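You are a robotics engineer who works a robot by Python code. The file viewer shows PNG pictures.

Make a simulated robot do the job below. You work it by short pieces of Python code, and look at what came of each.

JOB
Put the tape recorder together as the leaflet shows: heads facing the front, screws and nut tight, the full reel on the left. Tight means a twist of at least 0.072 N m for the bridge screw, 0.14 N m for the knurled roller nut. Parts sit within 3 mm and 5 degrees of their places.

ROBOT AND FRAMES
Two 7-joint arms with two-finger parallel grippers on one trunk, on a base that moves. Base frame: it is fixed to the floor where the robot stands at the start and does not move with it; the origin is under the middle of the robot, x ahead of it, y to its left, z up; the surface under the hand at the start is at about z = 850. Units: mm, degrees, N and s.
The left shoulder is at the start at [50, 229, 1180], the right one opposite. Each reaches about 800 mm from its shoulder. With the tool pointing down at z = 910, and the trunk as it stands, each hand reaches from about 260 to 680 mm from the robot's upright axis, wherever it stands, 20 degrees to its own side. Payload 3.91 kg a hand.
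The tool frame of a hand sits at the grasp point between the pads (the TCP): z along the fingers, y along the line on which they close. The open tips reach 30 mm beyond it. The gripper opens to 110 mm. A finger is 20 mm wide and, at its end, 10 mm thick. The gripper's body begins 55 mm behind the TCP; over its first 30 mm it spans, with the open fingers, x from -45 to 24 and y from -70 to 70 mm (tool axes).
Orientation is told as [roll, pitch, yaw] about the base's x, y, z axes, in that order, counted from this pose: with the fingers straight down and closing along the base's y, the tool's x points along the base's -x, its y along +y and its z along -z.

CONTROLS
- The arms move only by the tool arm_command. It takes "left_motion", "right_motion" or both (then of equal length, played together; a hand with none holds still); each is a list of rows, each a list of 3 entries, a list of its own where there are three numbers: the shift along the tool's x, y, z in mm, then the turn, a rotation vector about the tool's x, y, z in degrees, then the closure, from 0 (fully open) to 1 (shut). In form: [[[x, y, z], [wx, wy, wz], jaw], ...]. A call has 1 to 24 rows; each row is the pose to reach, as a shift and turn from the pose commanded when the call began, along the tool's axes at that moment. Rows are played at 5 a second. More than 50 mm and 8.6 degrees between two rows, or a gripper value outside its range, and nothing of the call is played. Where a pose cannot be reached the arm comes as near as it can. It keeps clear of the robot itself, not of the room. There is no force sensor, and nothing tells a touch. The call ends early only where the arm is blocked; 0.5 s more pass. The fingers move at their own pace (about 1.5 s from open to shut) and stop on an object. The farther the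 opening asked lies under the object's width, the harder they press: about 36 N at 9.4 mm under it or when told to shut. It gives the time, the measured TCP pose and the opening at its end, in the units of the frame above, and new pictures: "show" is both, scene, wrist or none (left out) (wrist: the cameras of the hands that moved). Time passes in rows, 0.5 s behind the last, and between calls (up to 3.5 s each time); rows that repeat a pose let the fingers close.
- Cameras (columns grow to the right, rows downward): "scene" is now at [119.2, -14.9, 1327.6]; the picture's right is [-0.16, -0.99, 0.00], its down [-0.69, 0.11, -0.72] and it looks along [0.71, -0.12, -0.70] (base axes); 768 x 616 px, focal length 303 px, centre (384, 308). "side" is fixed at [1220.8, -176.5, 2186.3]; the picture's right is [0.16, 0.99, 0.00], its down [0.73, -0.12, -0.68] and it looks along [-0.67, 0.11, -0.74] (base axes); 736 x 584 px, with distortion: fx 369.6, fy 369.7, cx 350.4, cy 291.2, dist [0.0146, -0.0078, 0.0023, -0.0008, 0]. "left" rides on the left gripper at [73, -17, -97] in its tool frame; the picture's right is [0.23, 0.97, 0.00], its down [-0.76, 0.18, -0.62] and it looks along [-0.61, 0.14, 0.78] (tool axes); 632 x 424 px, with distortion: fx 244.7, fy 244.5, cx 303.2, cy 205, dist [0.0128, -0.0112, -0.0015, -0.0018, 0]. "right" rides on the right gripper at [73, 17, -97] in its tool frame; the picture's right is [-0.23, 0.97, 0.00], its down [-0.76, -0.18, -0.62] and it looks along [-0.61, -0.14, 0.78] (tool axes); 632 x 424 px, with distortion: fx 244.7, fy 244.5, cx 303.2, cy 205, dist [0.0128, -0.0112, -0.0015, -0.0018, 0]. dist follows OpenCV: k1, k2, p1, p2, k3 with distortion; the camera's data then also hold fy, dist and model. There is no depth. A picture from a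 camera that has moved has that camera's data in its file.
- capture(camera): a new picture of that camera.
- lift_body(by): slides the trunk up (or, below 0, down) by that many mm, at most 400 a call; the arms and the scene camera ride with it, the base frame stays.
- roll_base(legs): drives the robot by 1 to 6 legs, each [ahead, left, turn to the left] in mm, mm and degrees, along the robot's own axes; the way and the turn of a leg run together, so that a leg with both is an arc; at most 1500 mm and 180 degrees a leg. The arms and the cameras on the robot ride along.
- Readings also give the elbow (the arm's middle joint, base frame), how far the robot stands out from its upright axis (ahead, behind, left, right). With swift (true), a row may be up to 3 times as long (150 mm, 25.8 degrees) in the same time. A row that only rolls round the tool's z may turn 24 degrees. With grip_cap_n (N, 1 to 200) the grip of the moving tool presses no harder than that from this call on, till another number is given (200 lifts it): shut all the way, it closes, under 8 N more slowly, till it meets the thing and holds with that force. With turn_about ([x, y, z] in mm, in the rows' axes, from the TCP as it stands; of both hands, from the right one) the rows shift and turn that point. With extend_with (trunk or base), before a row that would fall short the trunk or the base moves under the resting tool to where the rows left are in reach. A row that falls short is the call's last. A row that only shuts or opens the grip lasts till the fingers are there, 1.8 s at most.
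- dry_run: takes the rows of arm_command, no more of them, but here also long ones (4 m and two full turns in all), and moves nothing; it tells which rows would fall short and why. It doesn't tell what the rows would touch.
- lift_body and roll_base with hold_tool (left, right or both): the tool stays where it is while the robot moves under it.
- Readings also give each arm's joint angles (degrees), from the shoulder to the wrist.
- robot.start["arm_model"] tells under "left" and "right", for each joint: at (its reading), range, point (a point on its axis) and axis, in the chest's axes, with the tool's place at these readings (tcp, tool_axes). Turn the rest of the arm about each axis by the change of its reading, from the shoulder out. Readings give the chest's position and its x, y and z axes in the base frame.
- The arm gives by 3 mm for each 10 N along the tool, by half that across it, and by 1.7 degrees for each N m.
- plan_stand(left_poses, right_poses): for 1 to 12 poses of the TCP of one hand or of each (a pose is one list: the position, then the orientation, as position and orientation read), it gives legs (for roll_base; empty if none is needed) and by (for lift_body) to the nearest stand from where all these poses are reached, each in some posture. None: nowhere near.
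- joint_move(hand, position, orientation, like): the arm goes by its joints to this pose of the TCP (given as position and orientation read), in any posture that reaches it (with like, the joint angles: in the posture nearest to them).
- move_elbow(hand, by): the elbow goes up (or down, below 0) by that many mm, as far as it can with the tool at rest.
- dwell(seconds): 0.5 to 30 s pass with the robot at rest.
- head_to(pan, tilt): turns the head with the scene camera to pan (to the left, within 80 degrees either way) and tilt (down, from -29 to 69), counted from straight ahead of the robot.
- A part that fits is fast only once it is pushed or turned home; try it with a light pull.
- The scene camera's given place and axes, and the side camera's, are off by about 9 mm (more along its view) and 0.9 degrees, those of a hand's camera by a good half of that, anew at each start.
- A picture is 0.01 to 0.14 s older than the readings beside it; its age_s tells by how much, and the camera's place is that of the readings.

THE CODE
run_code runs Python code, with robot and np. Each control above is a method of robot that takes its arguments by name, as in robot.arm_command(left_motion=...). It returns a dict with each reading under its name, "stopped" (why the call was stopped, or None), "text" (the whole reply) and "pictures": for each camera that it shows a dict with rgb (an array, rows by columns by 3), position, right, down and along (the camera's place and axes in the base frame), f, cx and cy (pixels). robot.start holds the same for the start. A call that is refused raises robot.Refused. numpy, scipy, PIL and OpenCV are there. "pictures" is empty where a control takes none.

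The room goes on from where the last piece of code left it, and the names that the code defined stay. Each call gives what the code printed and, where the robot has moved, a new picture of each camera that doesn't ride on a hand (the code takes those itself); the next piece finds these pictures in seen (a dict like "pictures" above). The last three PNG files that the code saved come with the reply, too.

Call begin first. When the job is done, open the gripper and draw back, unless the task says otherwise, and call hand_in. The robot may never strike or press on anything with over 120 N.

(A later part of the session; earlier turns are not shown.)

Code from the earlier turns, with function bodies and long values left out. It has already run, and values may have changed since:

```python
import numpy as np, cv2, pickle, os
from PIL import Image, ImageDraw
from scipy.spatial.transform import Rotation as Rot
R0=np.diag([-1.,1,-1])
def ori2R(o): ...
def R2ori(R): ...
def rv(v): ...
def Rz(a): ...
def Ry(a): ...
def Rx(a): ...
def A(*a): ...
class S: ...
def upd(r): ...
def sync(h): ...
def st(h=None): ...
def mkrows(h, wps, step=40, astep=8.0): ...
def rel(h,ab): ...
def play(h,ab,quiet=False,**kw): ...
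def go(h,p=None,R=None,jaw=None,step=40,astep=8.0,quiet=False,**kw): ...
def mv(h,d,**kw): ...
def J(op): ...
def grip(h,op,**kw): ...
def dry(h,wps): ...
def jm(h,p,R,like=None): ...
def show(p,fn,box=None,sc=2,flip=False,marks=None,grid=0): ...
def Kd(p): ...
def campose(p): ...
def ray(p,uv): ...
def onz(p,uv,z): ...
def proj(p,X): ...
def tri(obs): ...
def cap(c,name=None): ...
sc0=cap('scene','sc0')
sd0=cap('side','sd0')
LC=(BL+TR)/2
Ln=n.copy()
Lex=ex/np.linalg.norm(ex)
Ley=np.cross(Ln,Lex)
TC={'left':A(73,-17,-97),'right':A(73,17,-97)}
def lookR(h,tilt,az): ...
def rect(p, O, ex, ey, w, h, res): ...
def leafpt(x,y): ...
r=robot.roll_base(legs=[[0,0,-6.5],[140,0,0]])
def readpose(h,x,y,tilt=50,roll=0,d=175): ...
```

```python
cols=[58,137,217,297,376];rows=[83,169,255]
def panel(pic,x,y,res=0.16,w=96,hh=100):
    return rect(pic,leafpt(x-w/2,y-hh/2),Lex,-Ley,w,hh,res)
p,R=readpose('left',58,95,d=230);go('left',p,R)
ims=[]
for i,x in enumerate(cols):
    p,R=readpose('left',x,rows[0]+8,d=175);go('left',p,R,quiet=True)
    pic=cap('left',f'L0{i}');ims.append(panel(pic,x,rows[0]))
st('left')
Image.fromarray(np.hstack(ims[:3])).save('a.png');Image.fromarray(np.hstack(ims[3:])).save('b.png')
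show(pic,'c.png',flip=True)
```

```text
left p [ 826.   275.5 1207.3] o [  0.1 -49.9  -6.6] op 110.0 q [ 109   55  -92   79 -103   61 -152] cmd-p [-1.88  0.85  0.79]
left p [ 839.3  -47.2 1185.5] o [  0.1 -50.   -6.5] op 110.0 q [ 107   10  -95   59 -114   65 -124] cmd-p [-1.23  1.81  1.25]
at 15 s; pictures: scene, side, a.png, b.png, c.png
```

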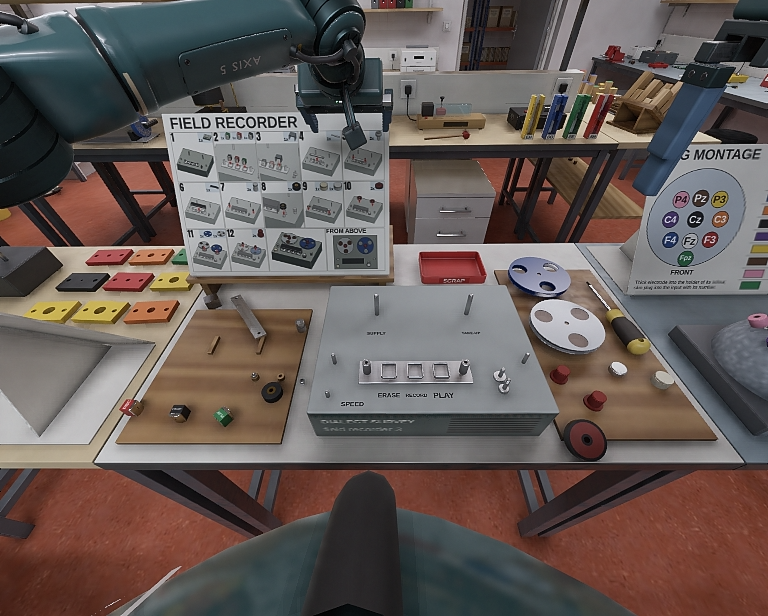

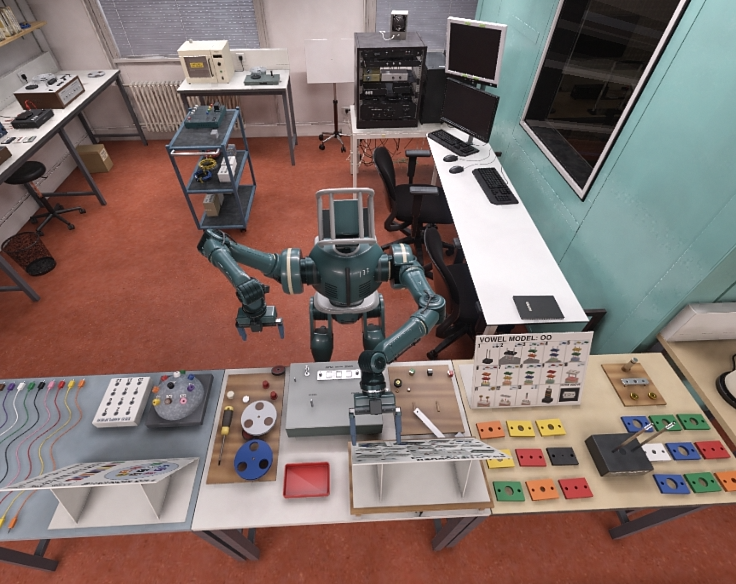

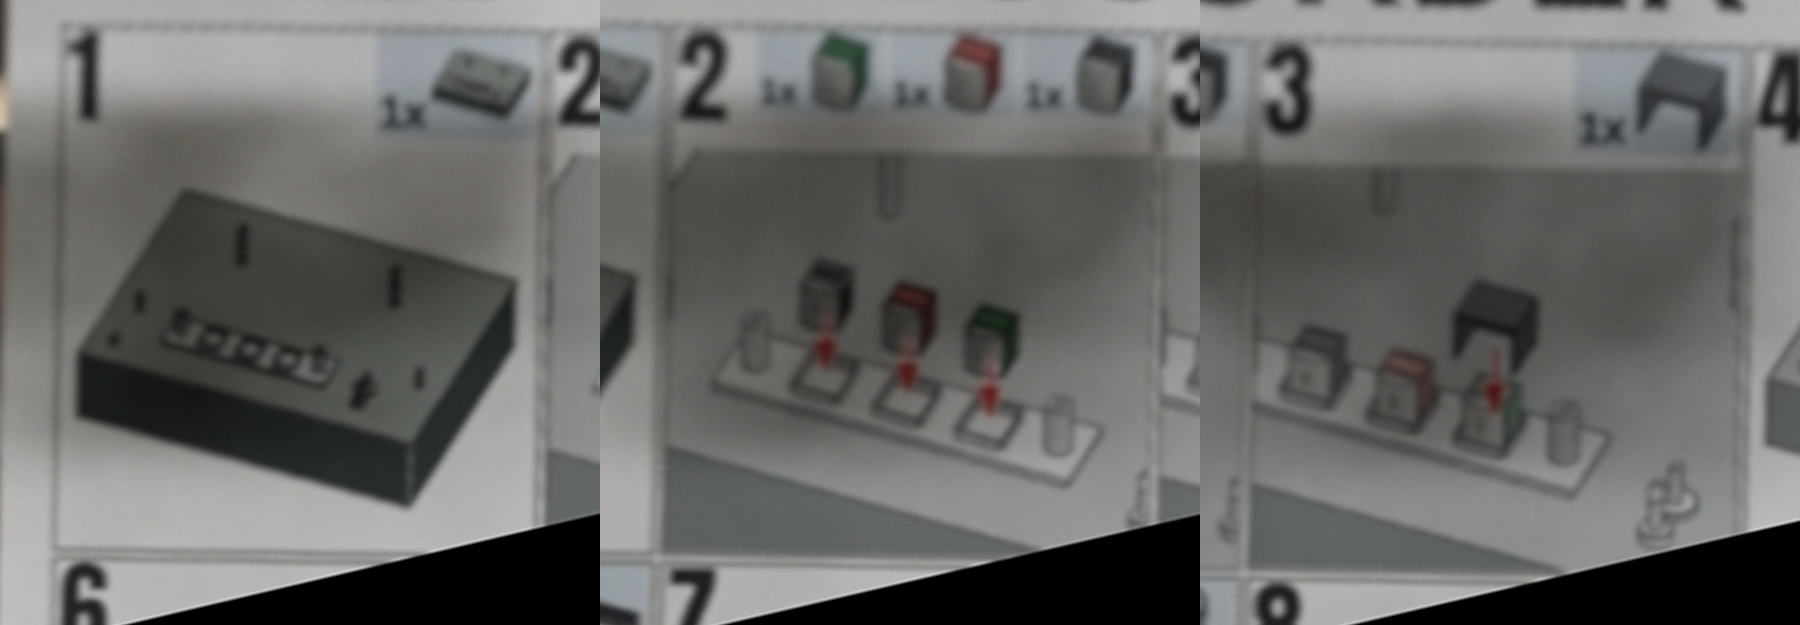

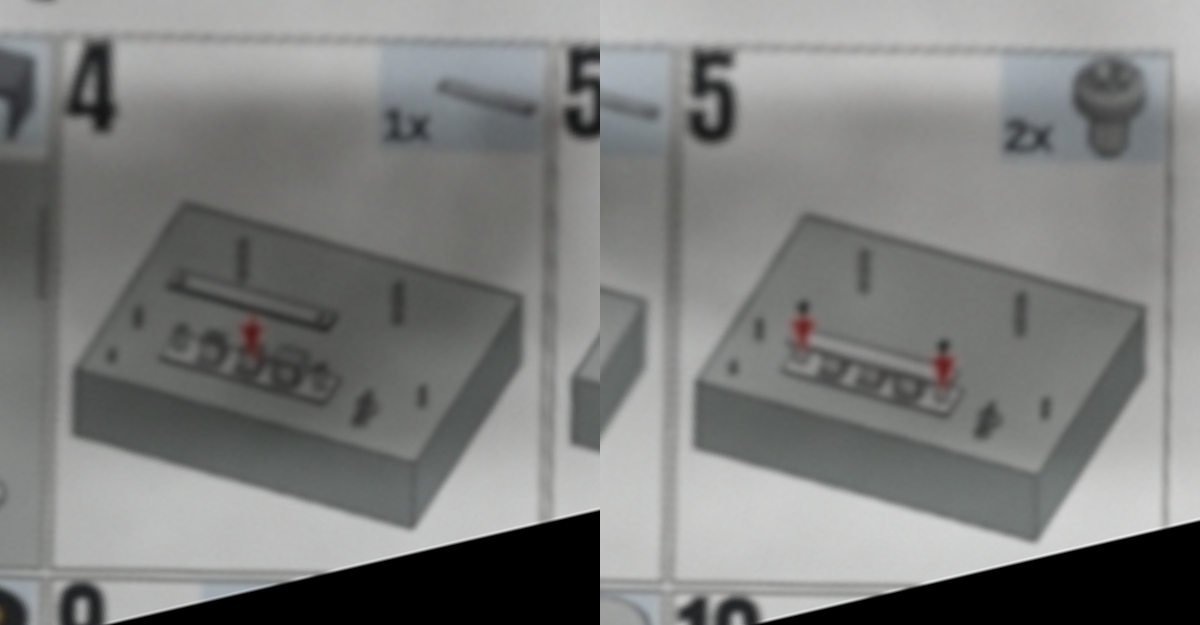

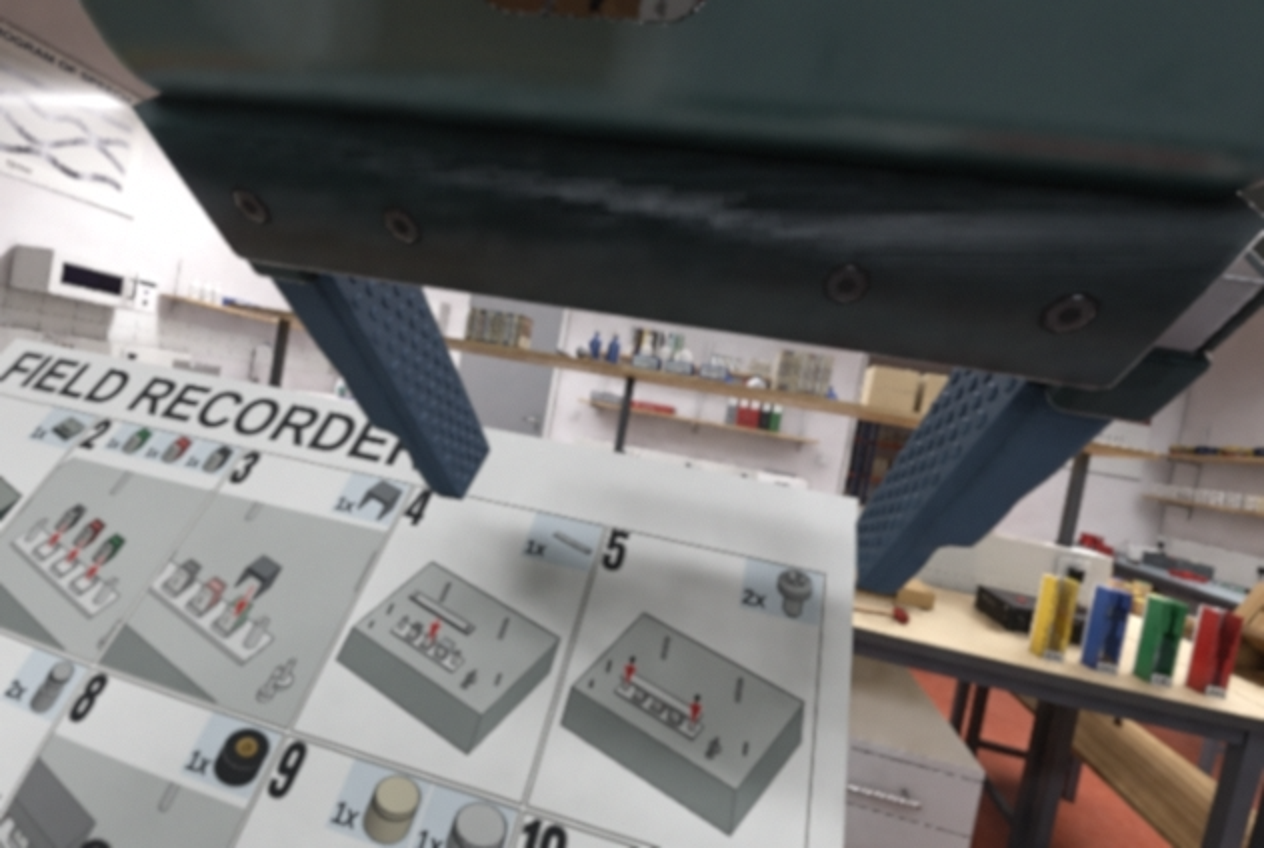

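```python
def bright(im,g=1.0):
    im=im.astype(float);m=np.percentile(im,97);return np.clip(255*(im/m*0.95)**0.8,0,255).astype(np.uint8)
ims=[None]*5
for i in range(4,-1,-1):
    x=cols[i]
    p,R=readpose('left',x,rows[1]+14,d=175);go('left',p,R,quiet=True)
    pic=cap('left',f'L1{i}');ims[i]=bright(panel(pic,x,rows[1]))
st('left')
Image.fromarray(np.hstack(ims[:3])).save('a.png');Image.fromarray(np.hstack(ims[3:])).save('b.png')
show(pic,'c.png',flip=True)
```

```text
left p [ 828.6  273.5 1105.5] o [  0.  -50.   -6.7] op 110.0 q [ 104   58 -101   84 -110   47 -144] cmd-p [-0.45  1.59 -1.1 ]
at 19 s; pictures: scene, side, a.png, b.png, c.png
```

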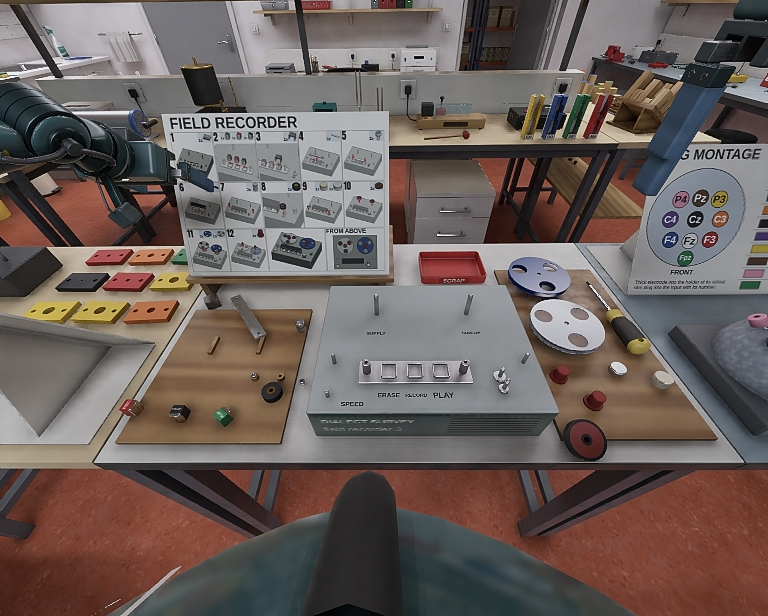

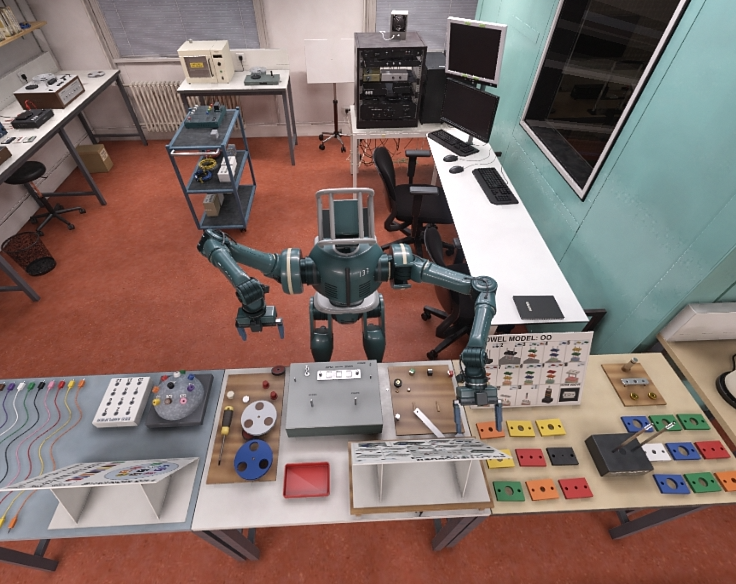

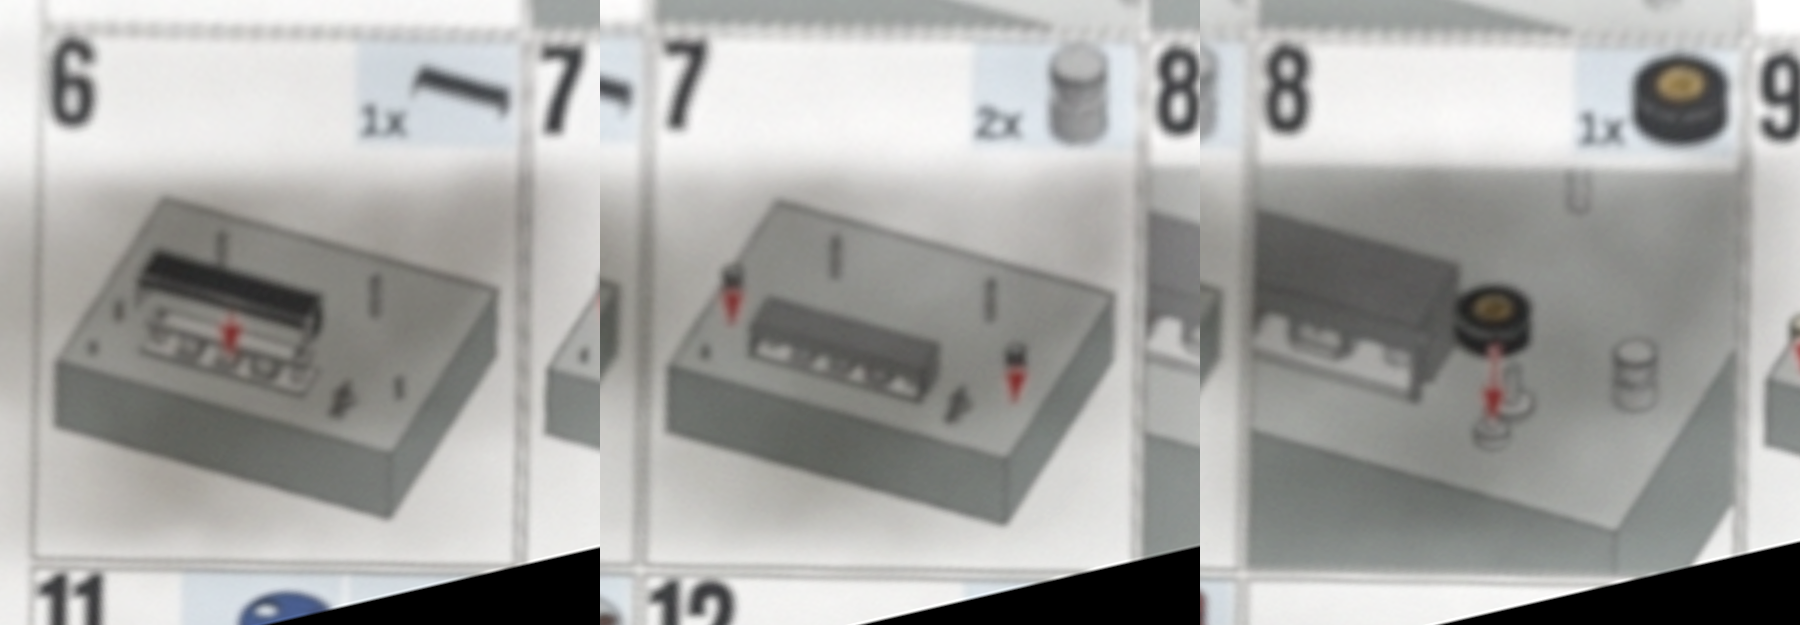

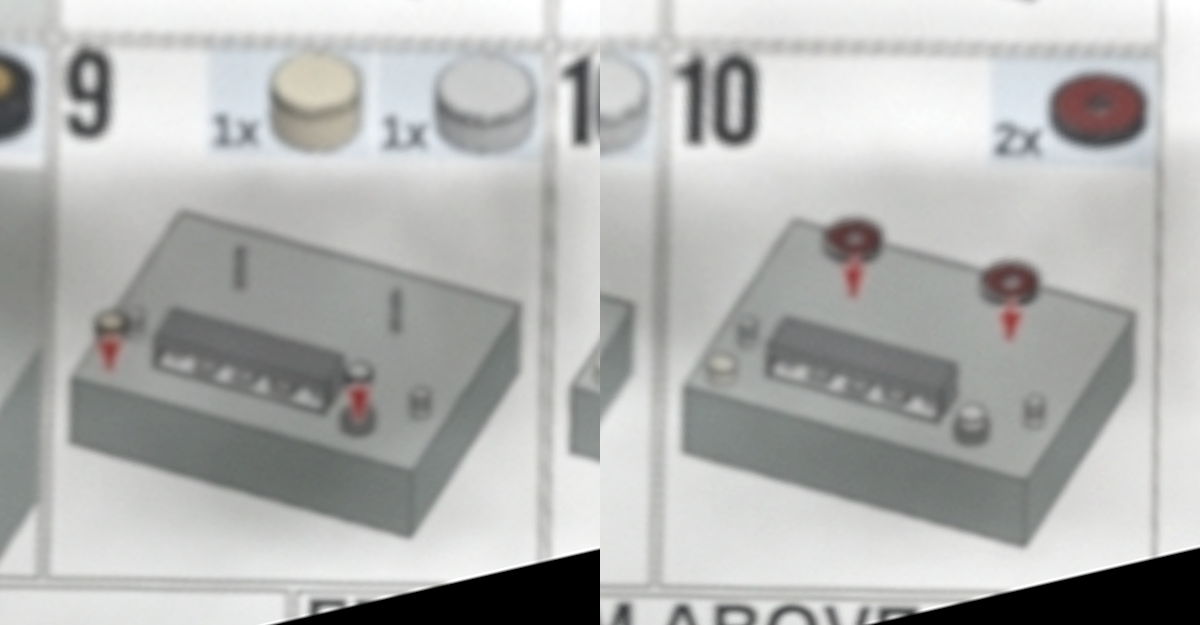

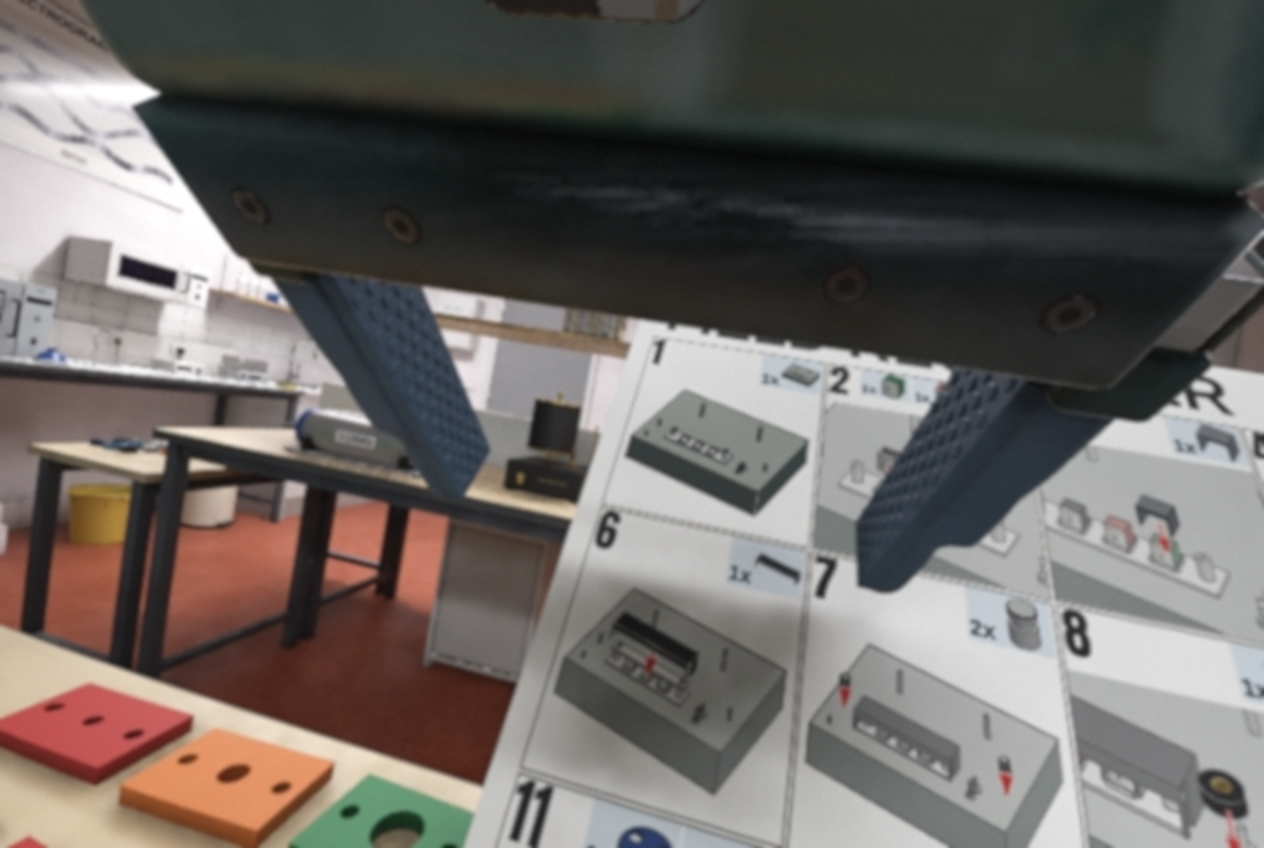

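```python
print('vowel bottom',onz(sd0,(470,407),852),onz(sd0,(583,403),852),'top',onz(sd0,(477,335),1110),onz(sd0,(592,333),1110))
print('EEG top',onz(sd0,(198,457),1110),'bottom',onz(sc0,(577,255),852))
print('elbow',S.last['left_elbow'])
ims=[]
for x,w in [(58,96),(137,96),(236,130),(356,130)]:
    p,R=readpose('left',x,rows[2]+8,d=185,tilt=50);go('left',p,R,quiet=True)
    pic=cap('left',f'L2{x}');ims.append(bright(panel(pic,x,rows[2],w=w)))
    print(S.last['left_elbow'])
Image.fromarray(np.hstack(ims[:2])).save('a.png');Image.fromarray(np.hstack(ims[2:])).save('b.png')
show(S.pics['L258'],'c.png',flip=True)
```

```text
vowel bottom [671.09 374.65 852.  ] [723.88 807.39 852.  ] top [ 524.62  395.4  1110.  ] [ 581.27  804.28 1110.  ]
EEG top [ 792.81 -536.68 1110.  ] bottom [ 721.16 -651.25  852.  ]
elbow [420.3, 435.9, 1218.1]
[387.7, 462.3, 1200.2]
[423.7, 436.3, 1197.0]
[471.9, 379.6, 1206.0]
[512.8, 283.8, 1203.5]
at 23 s; pictures: scene, side, a.png, b.png, c.png
```

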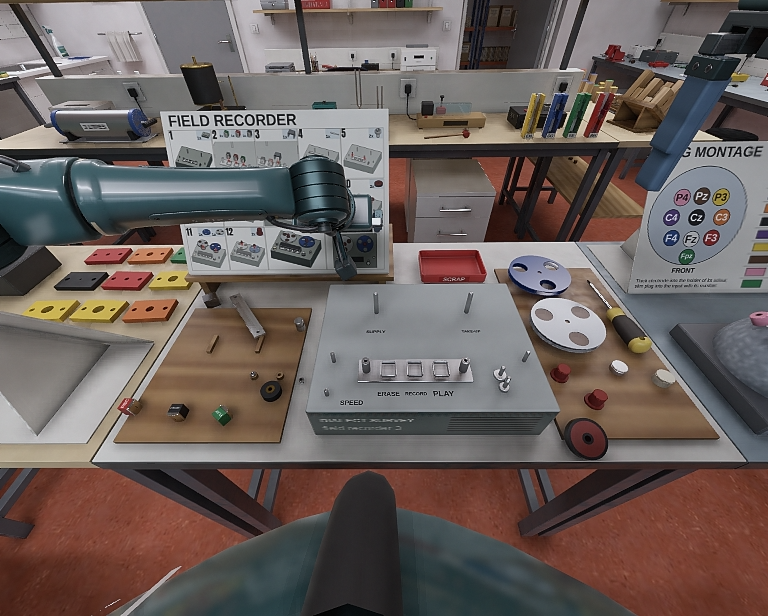

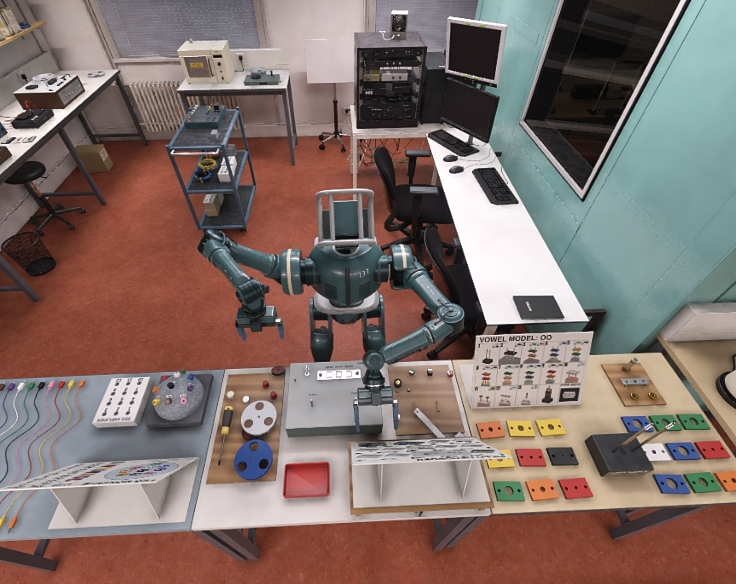

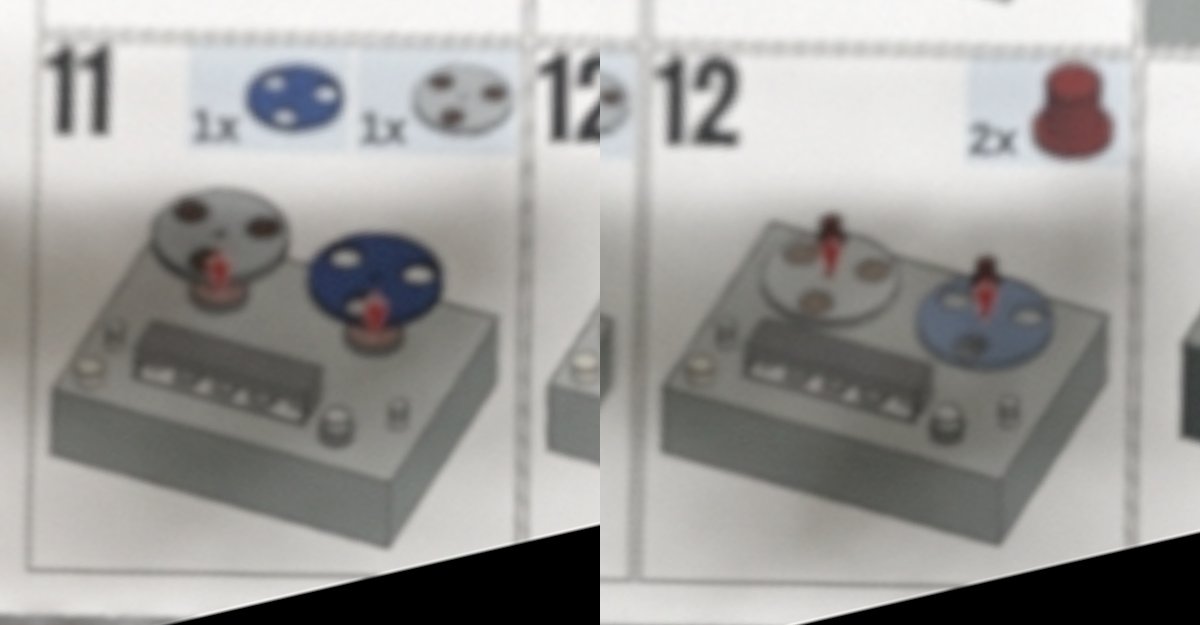

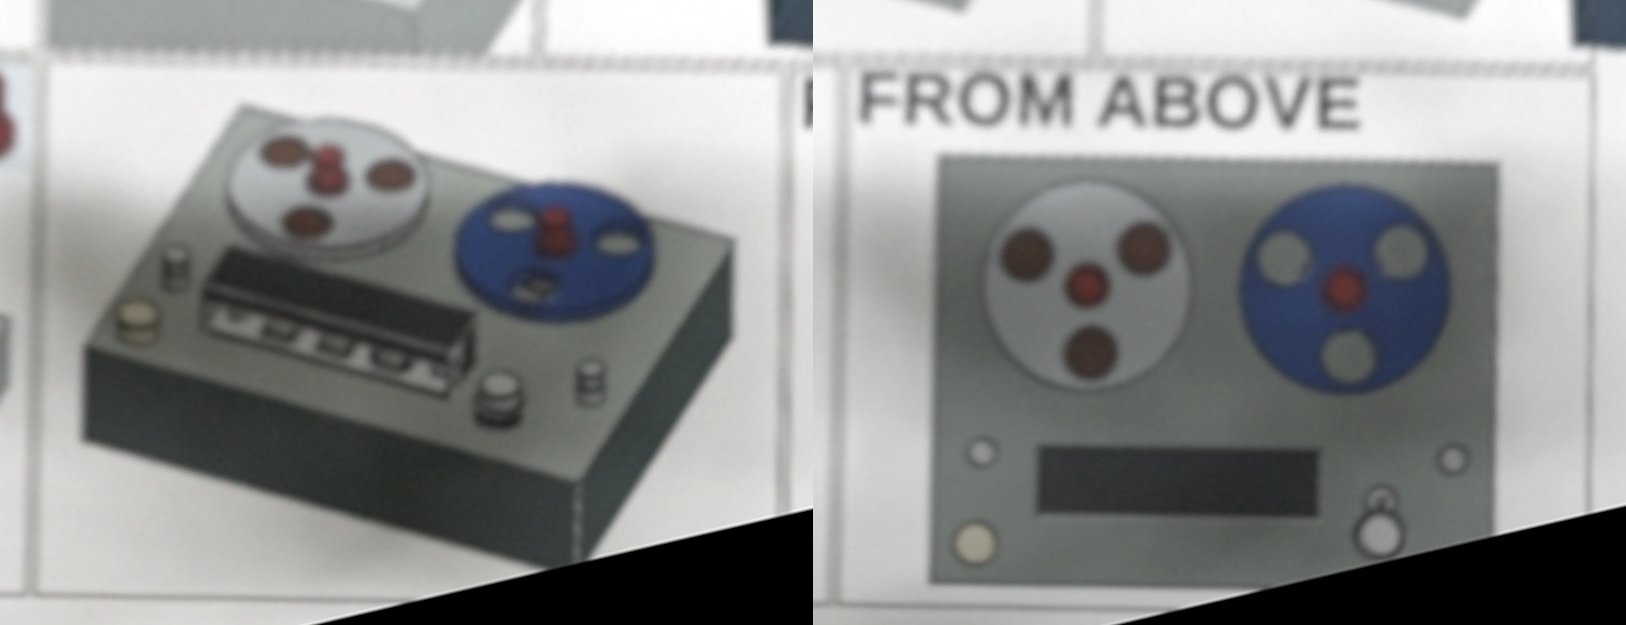

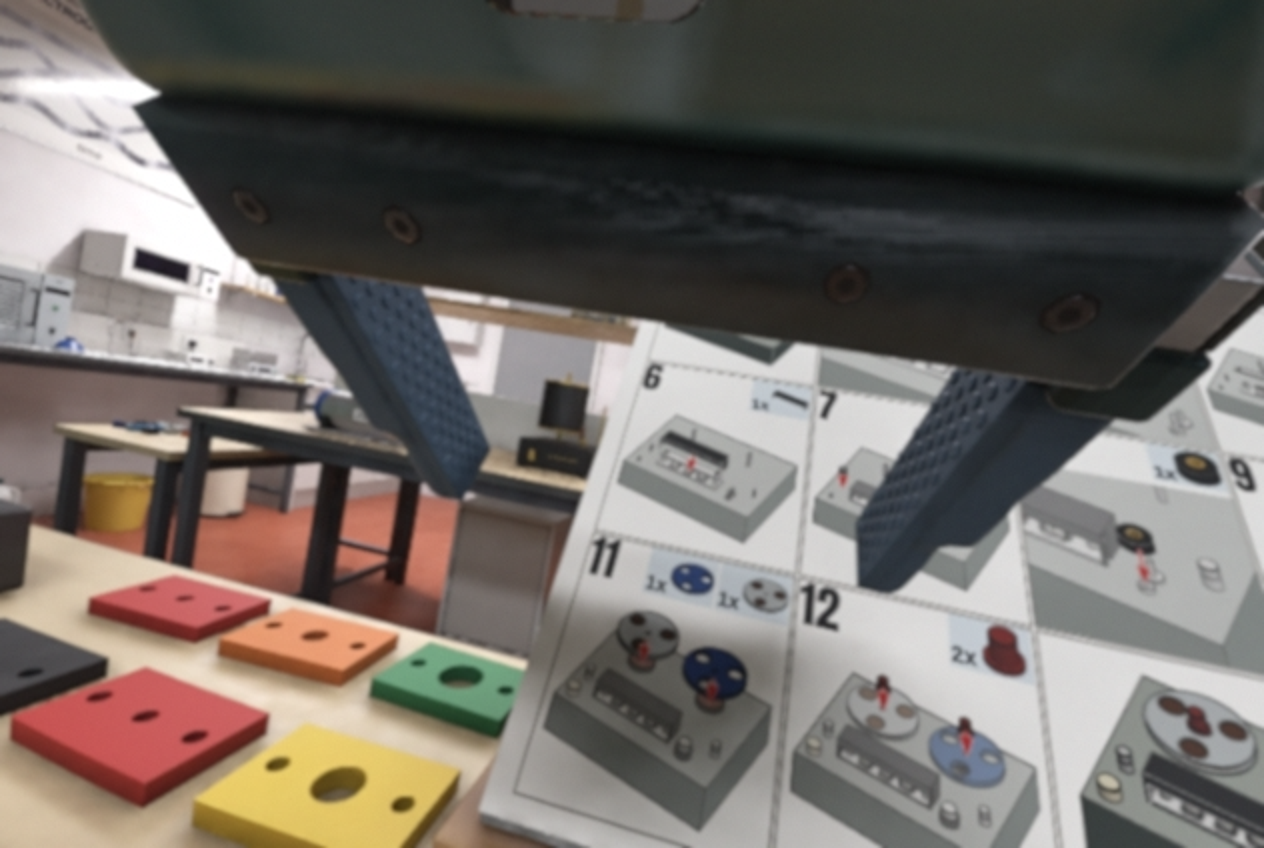

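```python
go('left',A(680,60,1090),[0,-20,-6.5])
go('left',A(650,190,1030),[0,0,-6.5])
p1=cap('left','sv1');show(p1,'a.png',(0,0,632,260),2.5,flip=True)
go('left',A(660,190,965),[0,-35,-6.5])
p2=cap('left','sv2');show(p2,'b.png',(0,0,632,260),2.5,flip=True)
print(S.last['left_elbow'])
```

```text
left p [ 680.7   58.4 1090.6] o [ -0.3 -20.1  -6.6] op 110.0 q [ 105   35  -93   97  -95   84 -118] cmd-p [-0.7  1.6 -0.6]
left p [ 650.   188.8 1028.7] o [-0.1  0.  -6.4] op 110.0 q [  99   51  -94   96  -84   92 -135] cmd-p [0.  1.2 1.3]
left p [660.5 188.7 965. ] o [  0.4 -35.   -6.8] op 110.0 q [  90   63 -101  120 -128   64 -113] cmd-p [-0.5  1.3  0. ]
[400.9, 457.3, 1172.1]
at 27 s; pictures: scene, side, a.png, b.png
```

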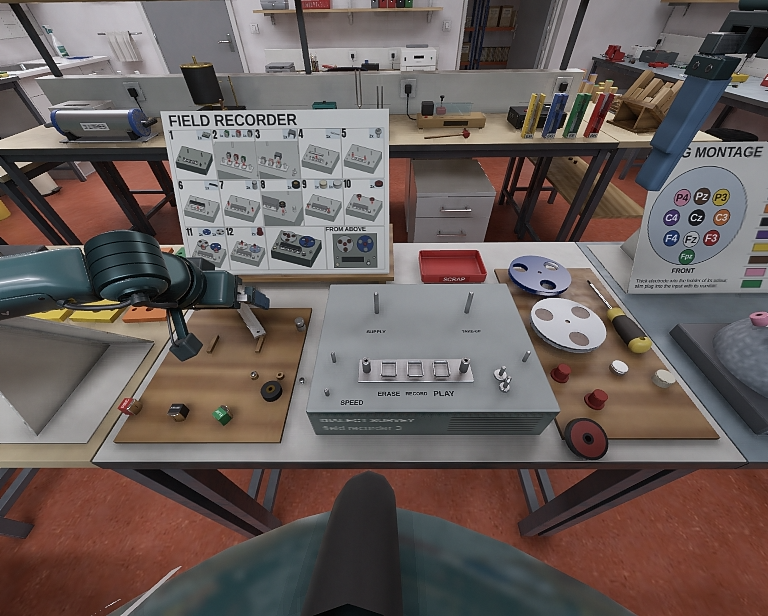

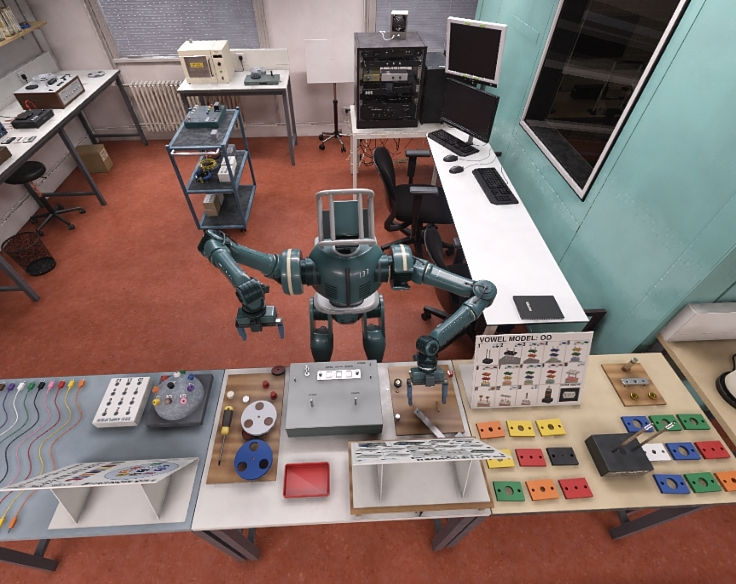

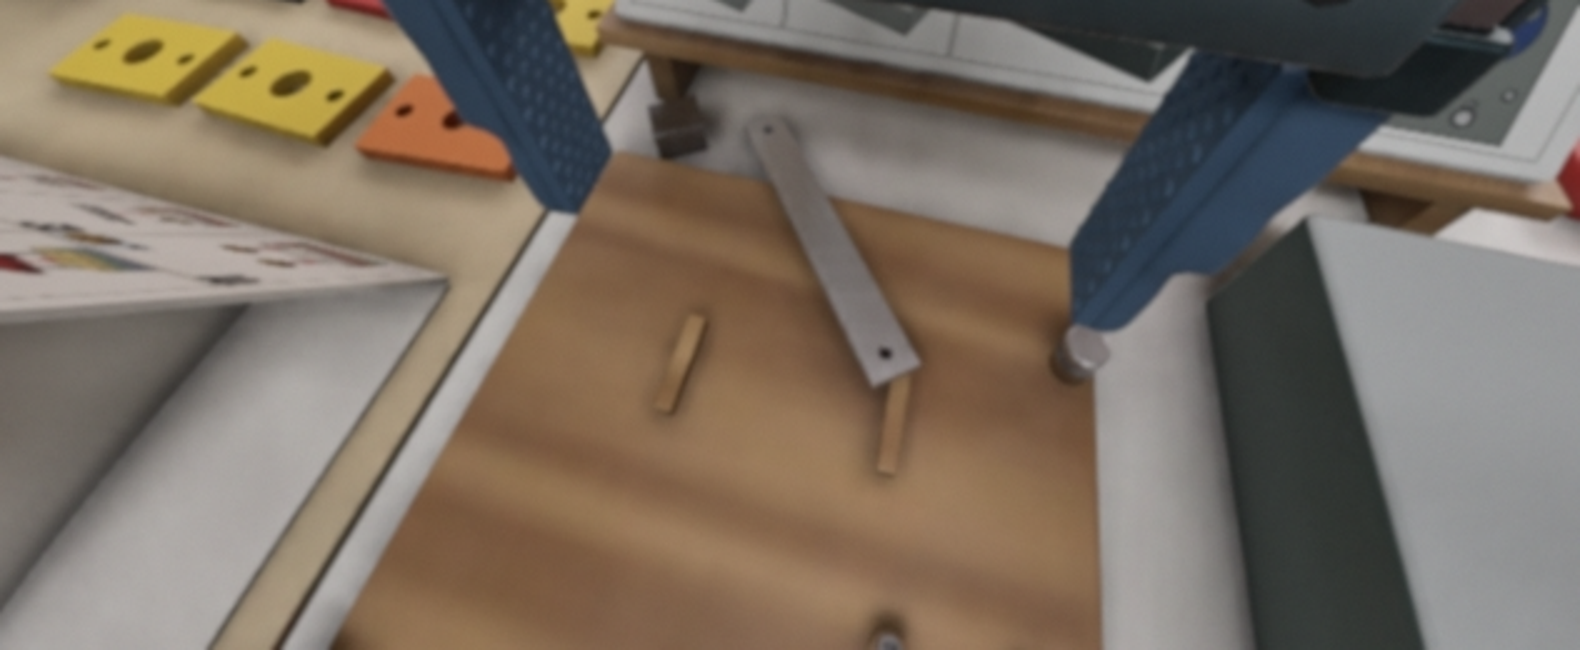

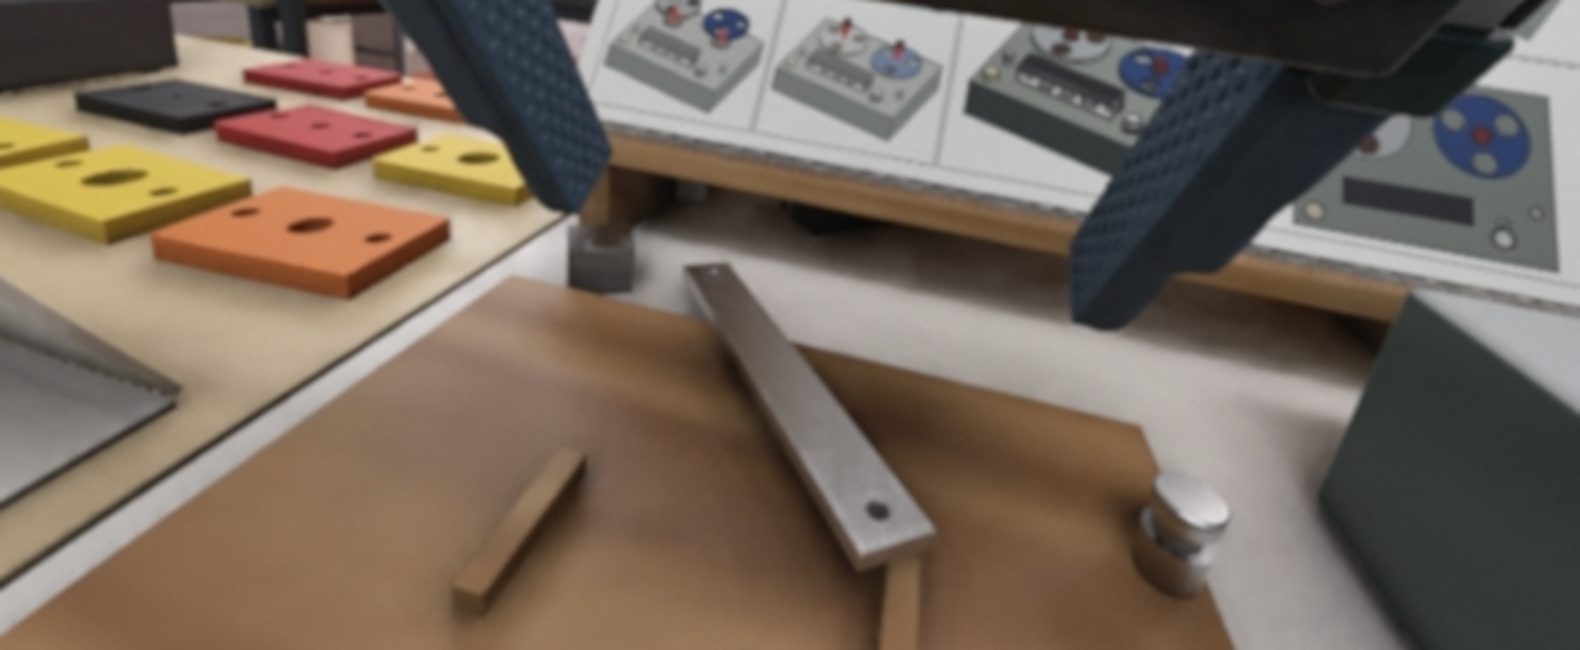

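```python
sd=cap('side','sd1')
show(sd,'a.png',(340,480,510,540),9,grid=10)
q=dict(p2);q['rgb']=(255*(p2['rgb']/255.)**0.5).astype(np.uint8)
show(q,'b.png',(200,120,440,210),6,flip=True)
for uv in [(352,513),(492,506),(418,512)]:
    print(uv,onz(sd,uv,850),onz(sd,uv,912))
```

```text
(352, 513) [ 943.92 -125.54  850.  ] [ 956.77 -127.91  912.  ]
(492, 506) [996.53 318.44 850.  ] [1006.93  295.48  912.  ]
(418, 512) [974.94  80.67 850.  ] [986.35  68.73 912.  ]
at 27 s; pictures: a.png, b.png
```

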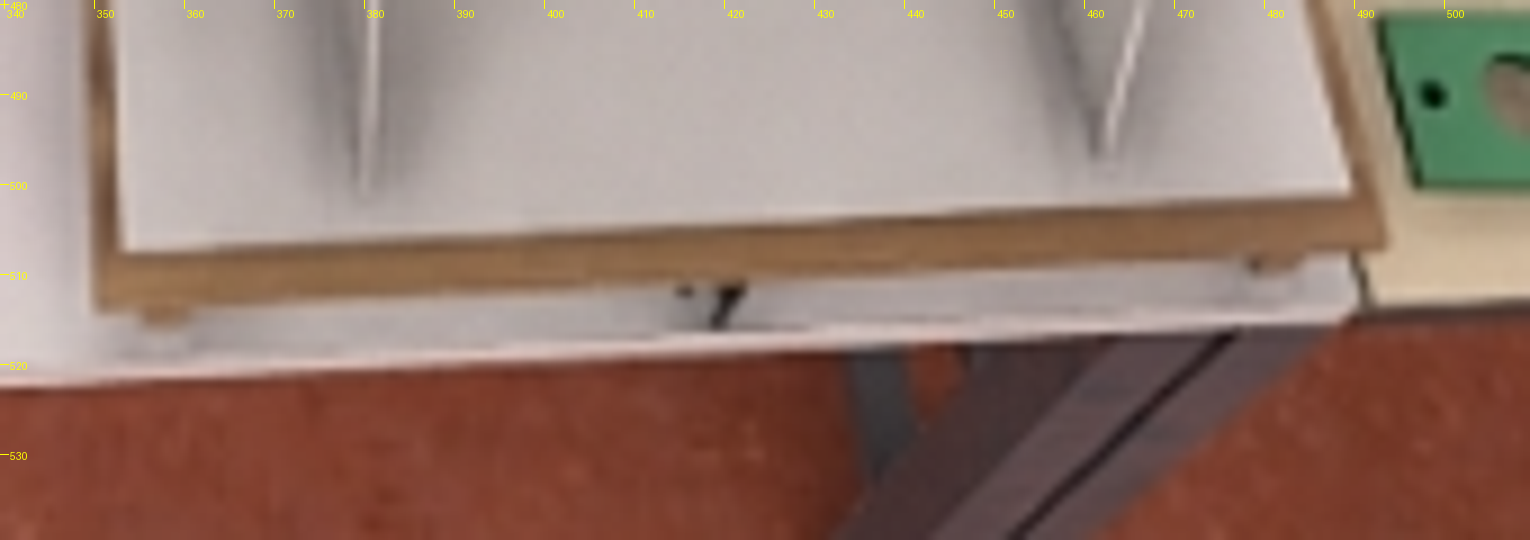

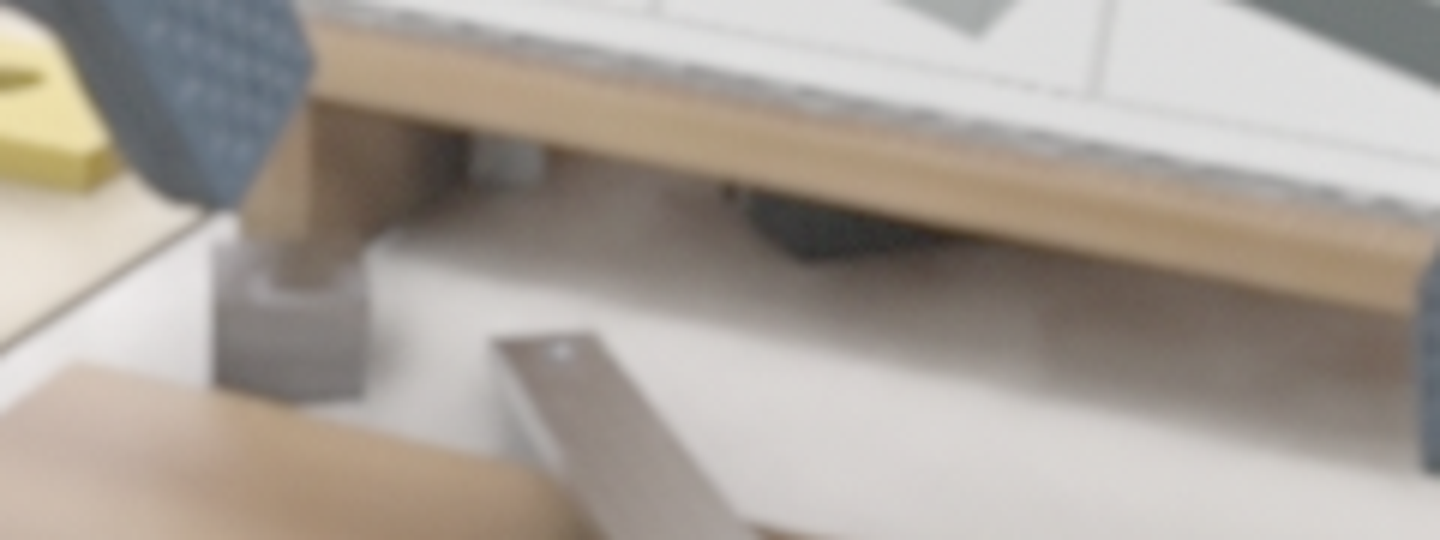

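```python
for k,p in S.pics.items():
    if p['cam']=='left':
        Rc=np.array([p['right'],p['down'],p['along']]).T
        print(k,p['tR'].T@(p['position']-p['tp']),Rot.from_matrix(p['tR'].T@Rc).as_rotvec(degrees=True),p['age_s'], p['cp']-p['tp'])
for i in range(4):
    r=upd(robot.dwell(seconds=0.5));print(r['left_position'],r['left_orientation'],r['chest position'],r['right_position'])
    p=cap('left');print('   ',p['position'])
```

```text
leaf0 [ 71.85 -16.34 -96.78] [-32.48 -25.86  73.74] 0.026 [ 2.52 -0.57 -0.08]
L00 [ 72.47 -17.2  -96.66] [-32.38 -25.8   73.68] 0.032 [-0.36  1.92 -0.4 ]
L01 [ 72.47 -19.16 -97.95] [-32.47 -25.75  73.81] 0.036 [-1.17  0.91  0.01]
L02 [ 73.05 -16.47 -98.  ] [-32.51 -25.71  73.83] 0.04 [-0.4   0.42  0.93]
L03 [ 72.44 -15.28 -98.03] [-32.51 -25.74  73.86] 0.044 [-0.72  2.22 -0.16]
L04 [ 72.88 -17.37 -98.4 ] [-32.44 -25.76  73.71] 0.032 [-1.23  1.81  1.25]
L14 [ 71.8  -16.42 -98.24] [-32.52 -25.82  73.7 ] 0.02 [-1.61  3.69  1.25]
L13 [ 72.74 -17.83 -97.9 ] [-32.68 -25.72  73.74] 0.024 [-1.1   0.79 -0.16]
L12 [ 71.13 -17.44 -97.21] [-32.59 -25.77  73.77] 0.028 [ 0.02  0.99 -0.67]
L11 [ 72.52 -17.91 -97.94] [-32.65 -25.65  73.71] 0.032 [-0.76 -0.11 -0.79]
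L10 [ 73.01 -16.2  -96.34] [-32.63 -25.73  73.68] 0.036 [-0.45  1.59 -1.1 ]
L258 [ 72.21 -15.57 -96.7 ] [-32.37 -25.72  73.88] 0.041 [ 0.56  3.79 -1.22]
L2137 [ 73.17 -17.84 -97.68] [-32.56 -25.75  73.88] 0.044 [-0.65  1.98  0.29]
L2236 [ 72.31 -17.51 -98.05] [-32.35 -25.68  73.78] 0.016 [-0.09  2.    0.55]
L2356 [ 73.63 -16.16 -98.85] [-32.59 -25.64  73.76] 0.021 [-1.98  3.16  0.78]
sv1 [ 72.28 -16.93 -97.67] [-32.47 -25.94  73.71] 0.032 [0.  1.2 1.3]
sv2 [ 72.71 -16.21 -97.66] [-32.65 -25.9   73.73] 0.039 [-0.5  1.3  0. ]
[660.6, 188.8, 965.0] [0.4, -35.0, -6.9] [139.4, -16.1, 1176.3] [480.2, -342.6, 1232.1]
    [ 545.4  184.4 1003.2]
[660.6, 188.7, 965.1] [0.4, -35.0, -6.9] [139.4, -16.1, 1176.3] [480.2, -342.6, 1232.2]
    [ 545.4  184.3 1003.3]
[660.6, 188.7, 965.1] [0.4, -35.0, -6.9] [139.4, -16.1, 1176.3] [480.2, -342.6, 1232.2]
    [ 545.4  184.3 1003.3]
[660.6, 188.7, 965.1] [0.4, -35.0, -6.9] [139.4, -16.1, 1176.3] [480.2, -342.6, 1232.2]
    [ 545.4  184.3 1003.3]
at 29 s; pictures: scene, side
```

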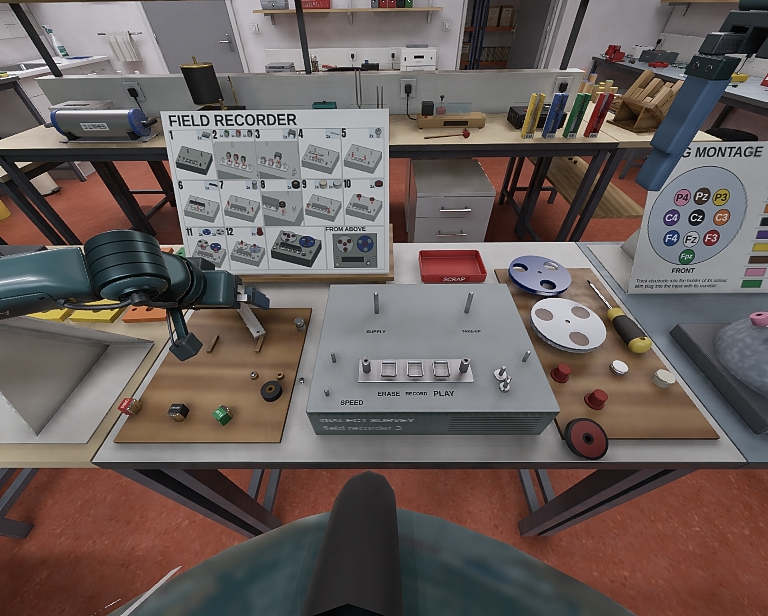

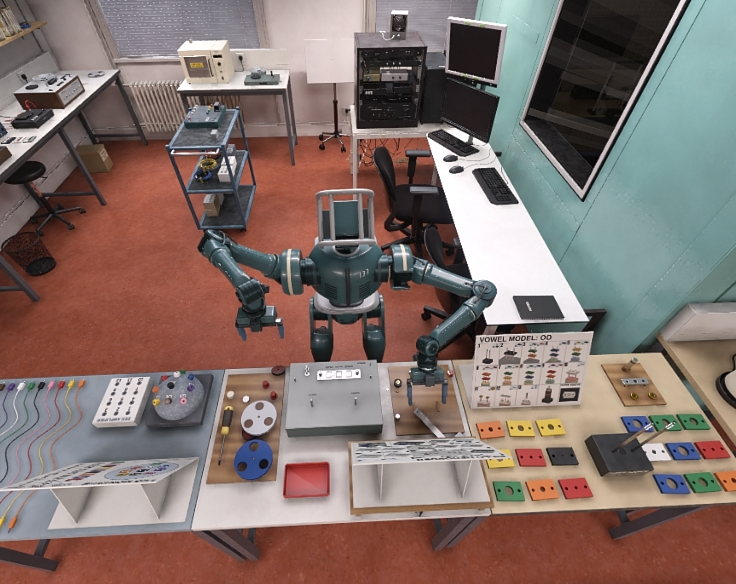

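```python
def cap(c,name=None):
    r=robot.capture(camera=c)
    p=dict(r['pictures'][c]); p['cam']=c
    if c in('left','right'):
        p['tp']=S.p[c].copy();p['tR']=S.R[c].copy();p['op']=S.op[c];p['cp']=S.cp[c].copy();p['cR']=S.cR[c].copy();p['q']=S.q[c]
    p['chest']=S.last['chest position'];p['chestR']=S.last['chest axes']
    if name: S.pics[name]=p
    return p
go('left',A(660,150,1100),[0,-35,-6.5])
def calpose(h,x,y,tilt,az,roll,d):
    R=Rz(-6.6+az)@Ry(-tilt)@Rz(roll)@R0
    # point at image (cx,100) aims at the leaflet point
    v=R@(A(-0.28,0.065 if h=='left' else -0.065,0.958))
    c=leafpt(x,y)-v*d
    return c-R@TC[h],R
def clear(p,R):
    pts=[p+R@A(sx*10,sy*65,30) for sx in(-1,1) for sy in(-1,1)]+[p+R@A(sx,sy*85,-55) for sx in(-45,24) for sy in(-1,1)]+[p+R@A(95,sy*35,-80) for sy in(-1,1)]
    return min((q-LC)@Ln for q in pts),min(q[2] for q in pts)
cl=[(220,170,45,0,0,240),(220,170,45,0,35,250),(220,170,45,0,70,250),(240,170,45,0,100,250),(240,170,20,0,60,260),(240,170,15,0,20,260),(240,170,15,0,-25,260),(260,170,40,-35,0,270),(260,170,45,-35,45,270),(260,150,68,-20,20,250),(230,150,68,0,0,250),(200,150,55,18,20,260),(220,170,35,20,0,270),(220,170,45,0,10,330)]
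wp=[calpose('left',*c) for c in cl]
for (p,R) in wp: print(p,np.round(clear(p,R)))
dry('left',wp[:7]);dry('left',wp[7:])
```

```text
left p [ 661.3  146.6 1100.2] o [  0.4 -35.1  -6.9] op 110.0 q [ 105   56  -92  118 -109   79 -116] cmd-p [-1.3  3.4 -0.2]
[ 755.95  104.63 1134.72] [  95. 1106.]
[ 746.68  106.64 1138.82] [  96. 1085.]
[ 745.57  107.52 1137.62] [  91. 1071.]
[ 742.2    87.52 1136.65] [  92. 1069.]
[ 791.22   79.23 1179.7 ] [  53. 1131.]
[ 803.92   77.7  1183.72] [  63. 1147.]
[ 803.97   77.54 1183.74] [  60. 1145.]
[ 761.06  123.06 1159.1 ] [  77. 1130.]
[ 752.89  128.06 1150.22] [  93. 1092.]
[ 733.98  112.46 1110.06] [  84. 1046.]
[ 723.79   97.8  1110.24] [ 110. 1052.]
[ 735.12   87.36 1141.2 ] [  99. 1098.]
[ 752.94   70.39 1167.56] [  93. 1137.]
[ 677.39  104.51 1178.62] [ 182. 1142.]
left hand would fall short: row 7 (row 7: joint 7 at its end (1 is at the shoulder); short by 1.0 mm and 6.0 degrees; another posture of the arm reaches the last pose; with extend_with the robot looks for a place from which the rows are in reach)
left hand would fall short: row 1 (row 1: joint 7 at its end (1 is at the shoulder); short by 5.0 mm and 1.0 degrees; another posture of the arm reaches the last pose; with extend_with the robot looks for a place from which the rows are in reach)
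at 30 s; pictures: scene, side
```

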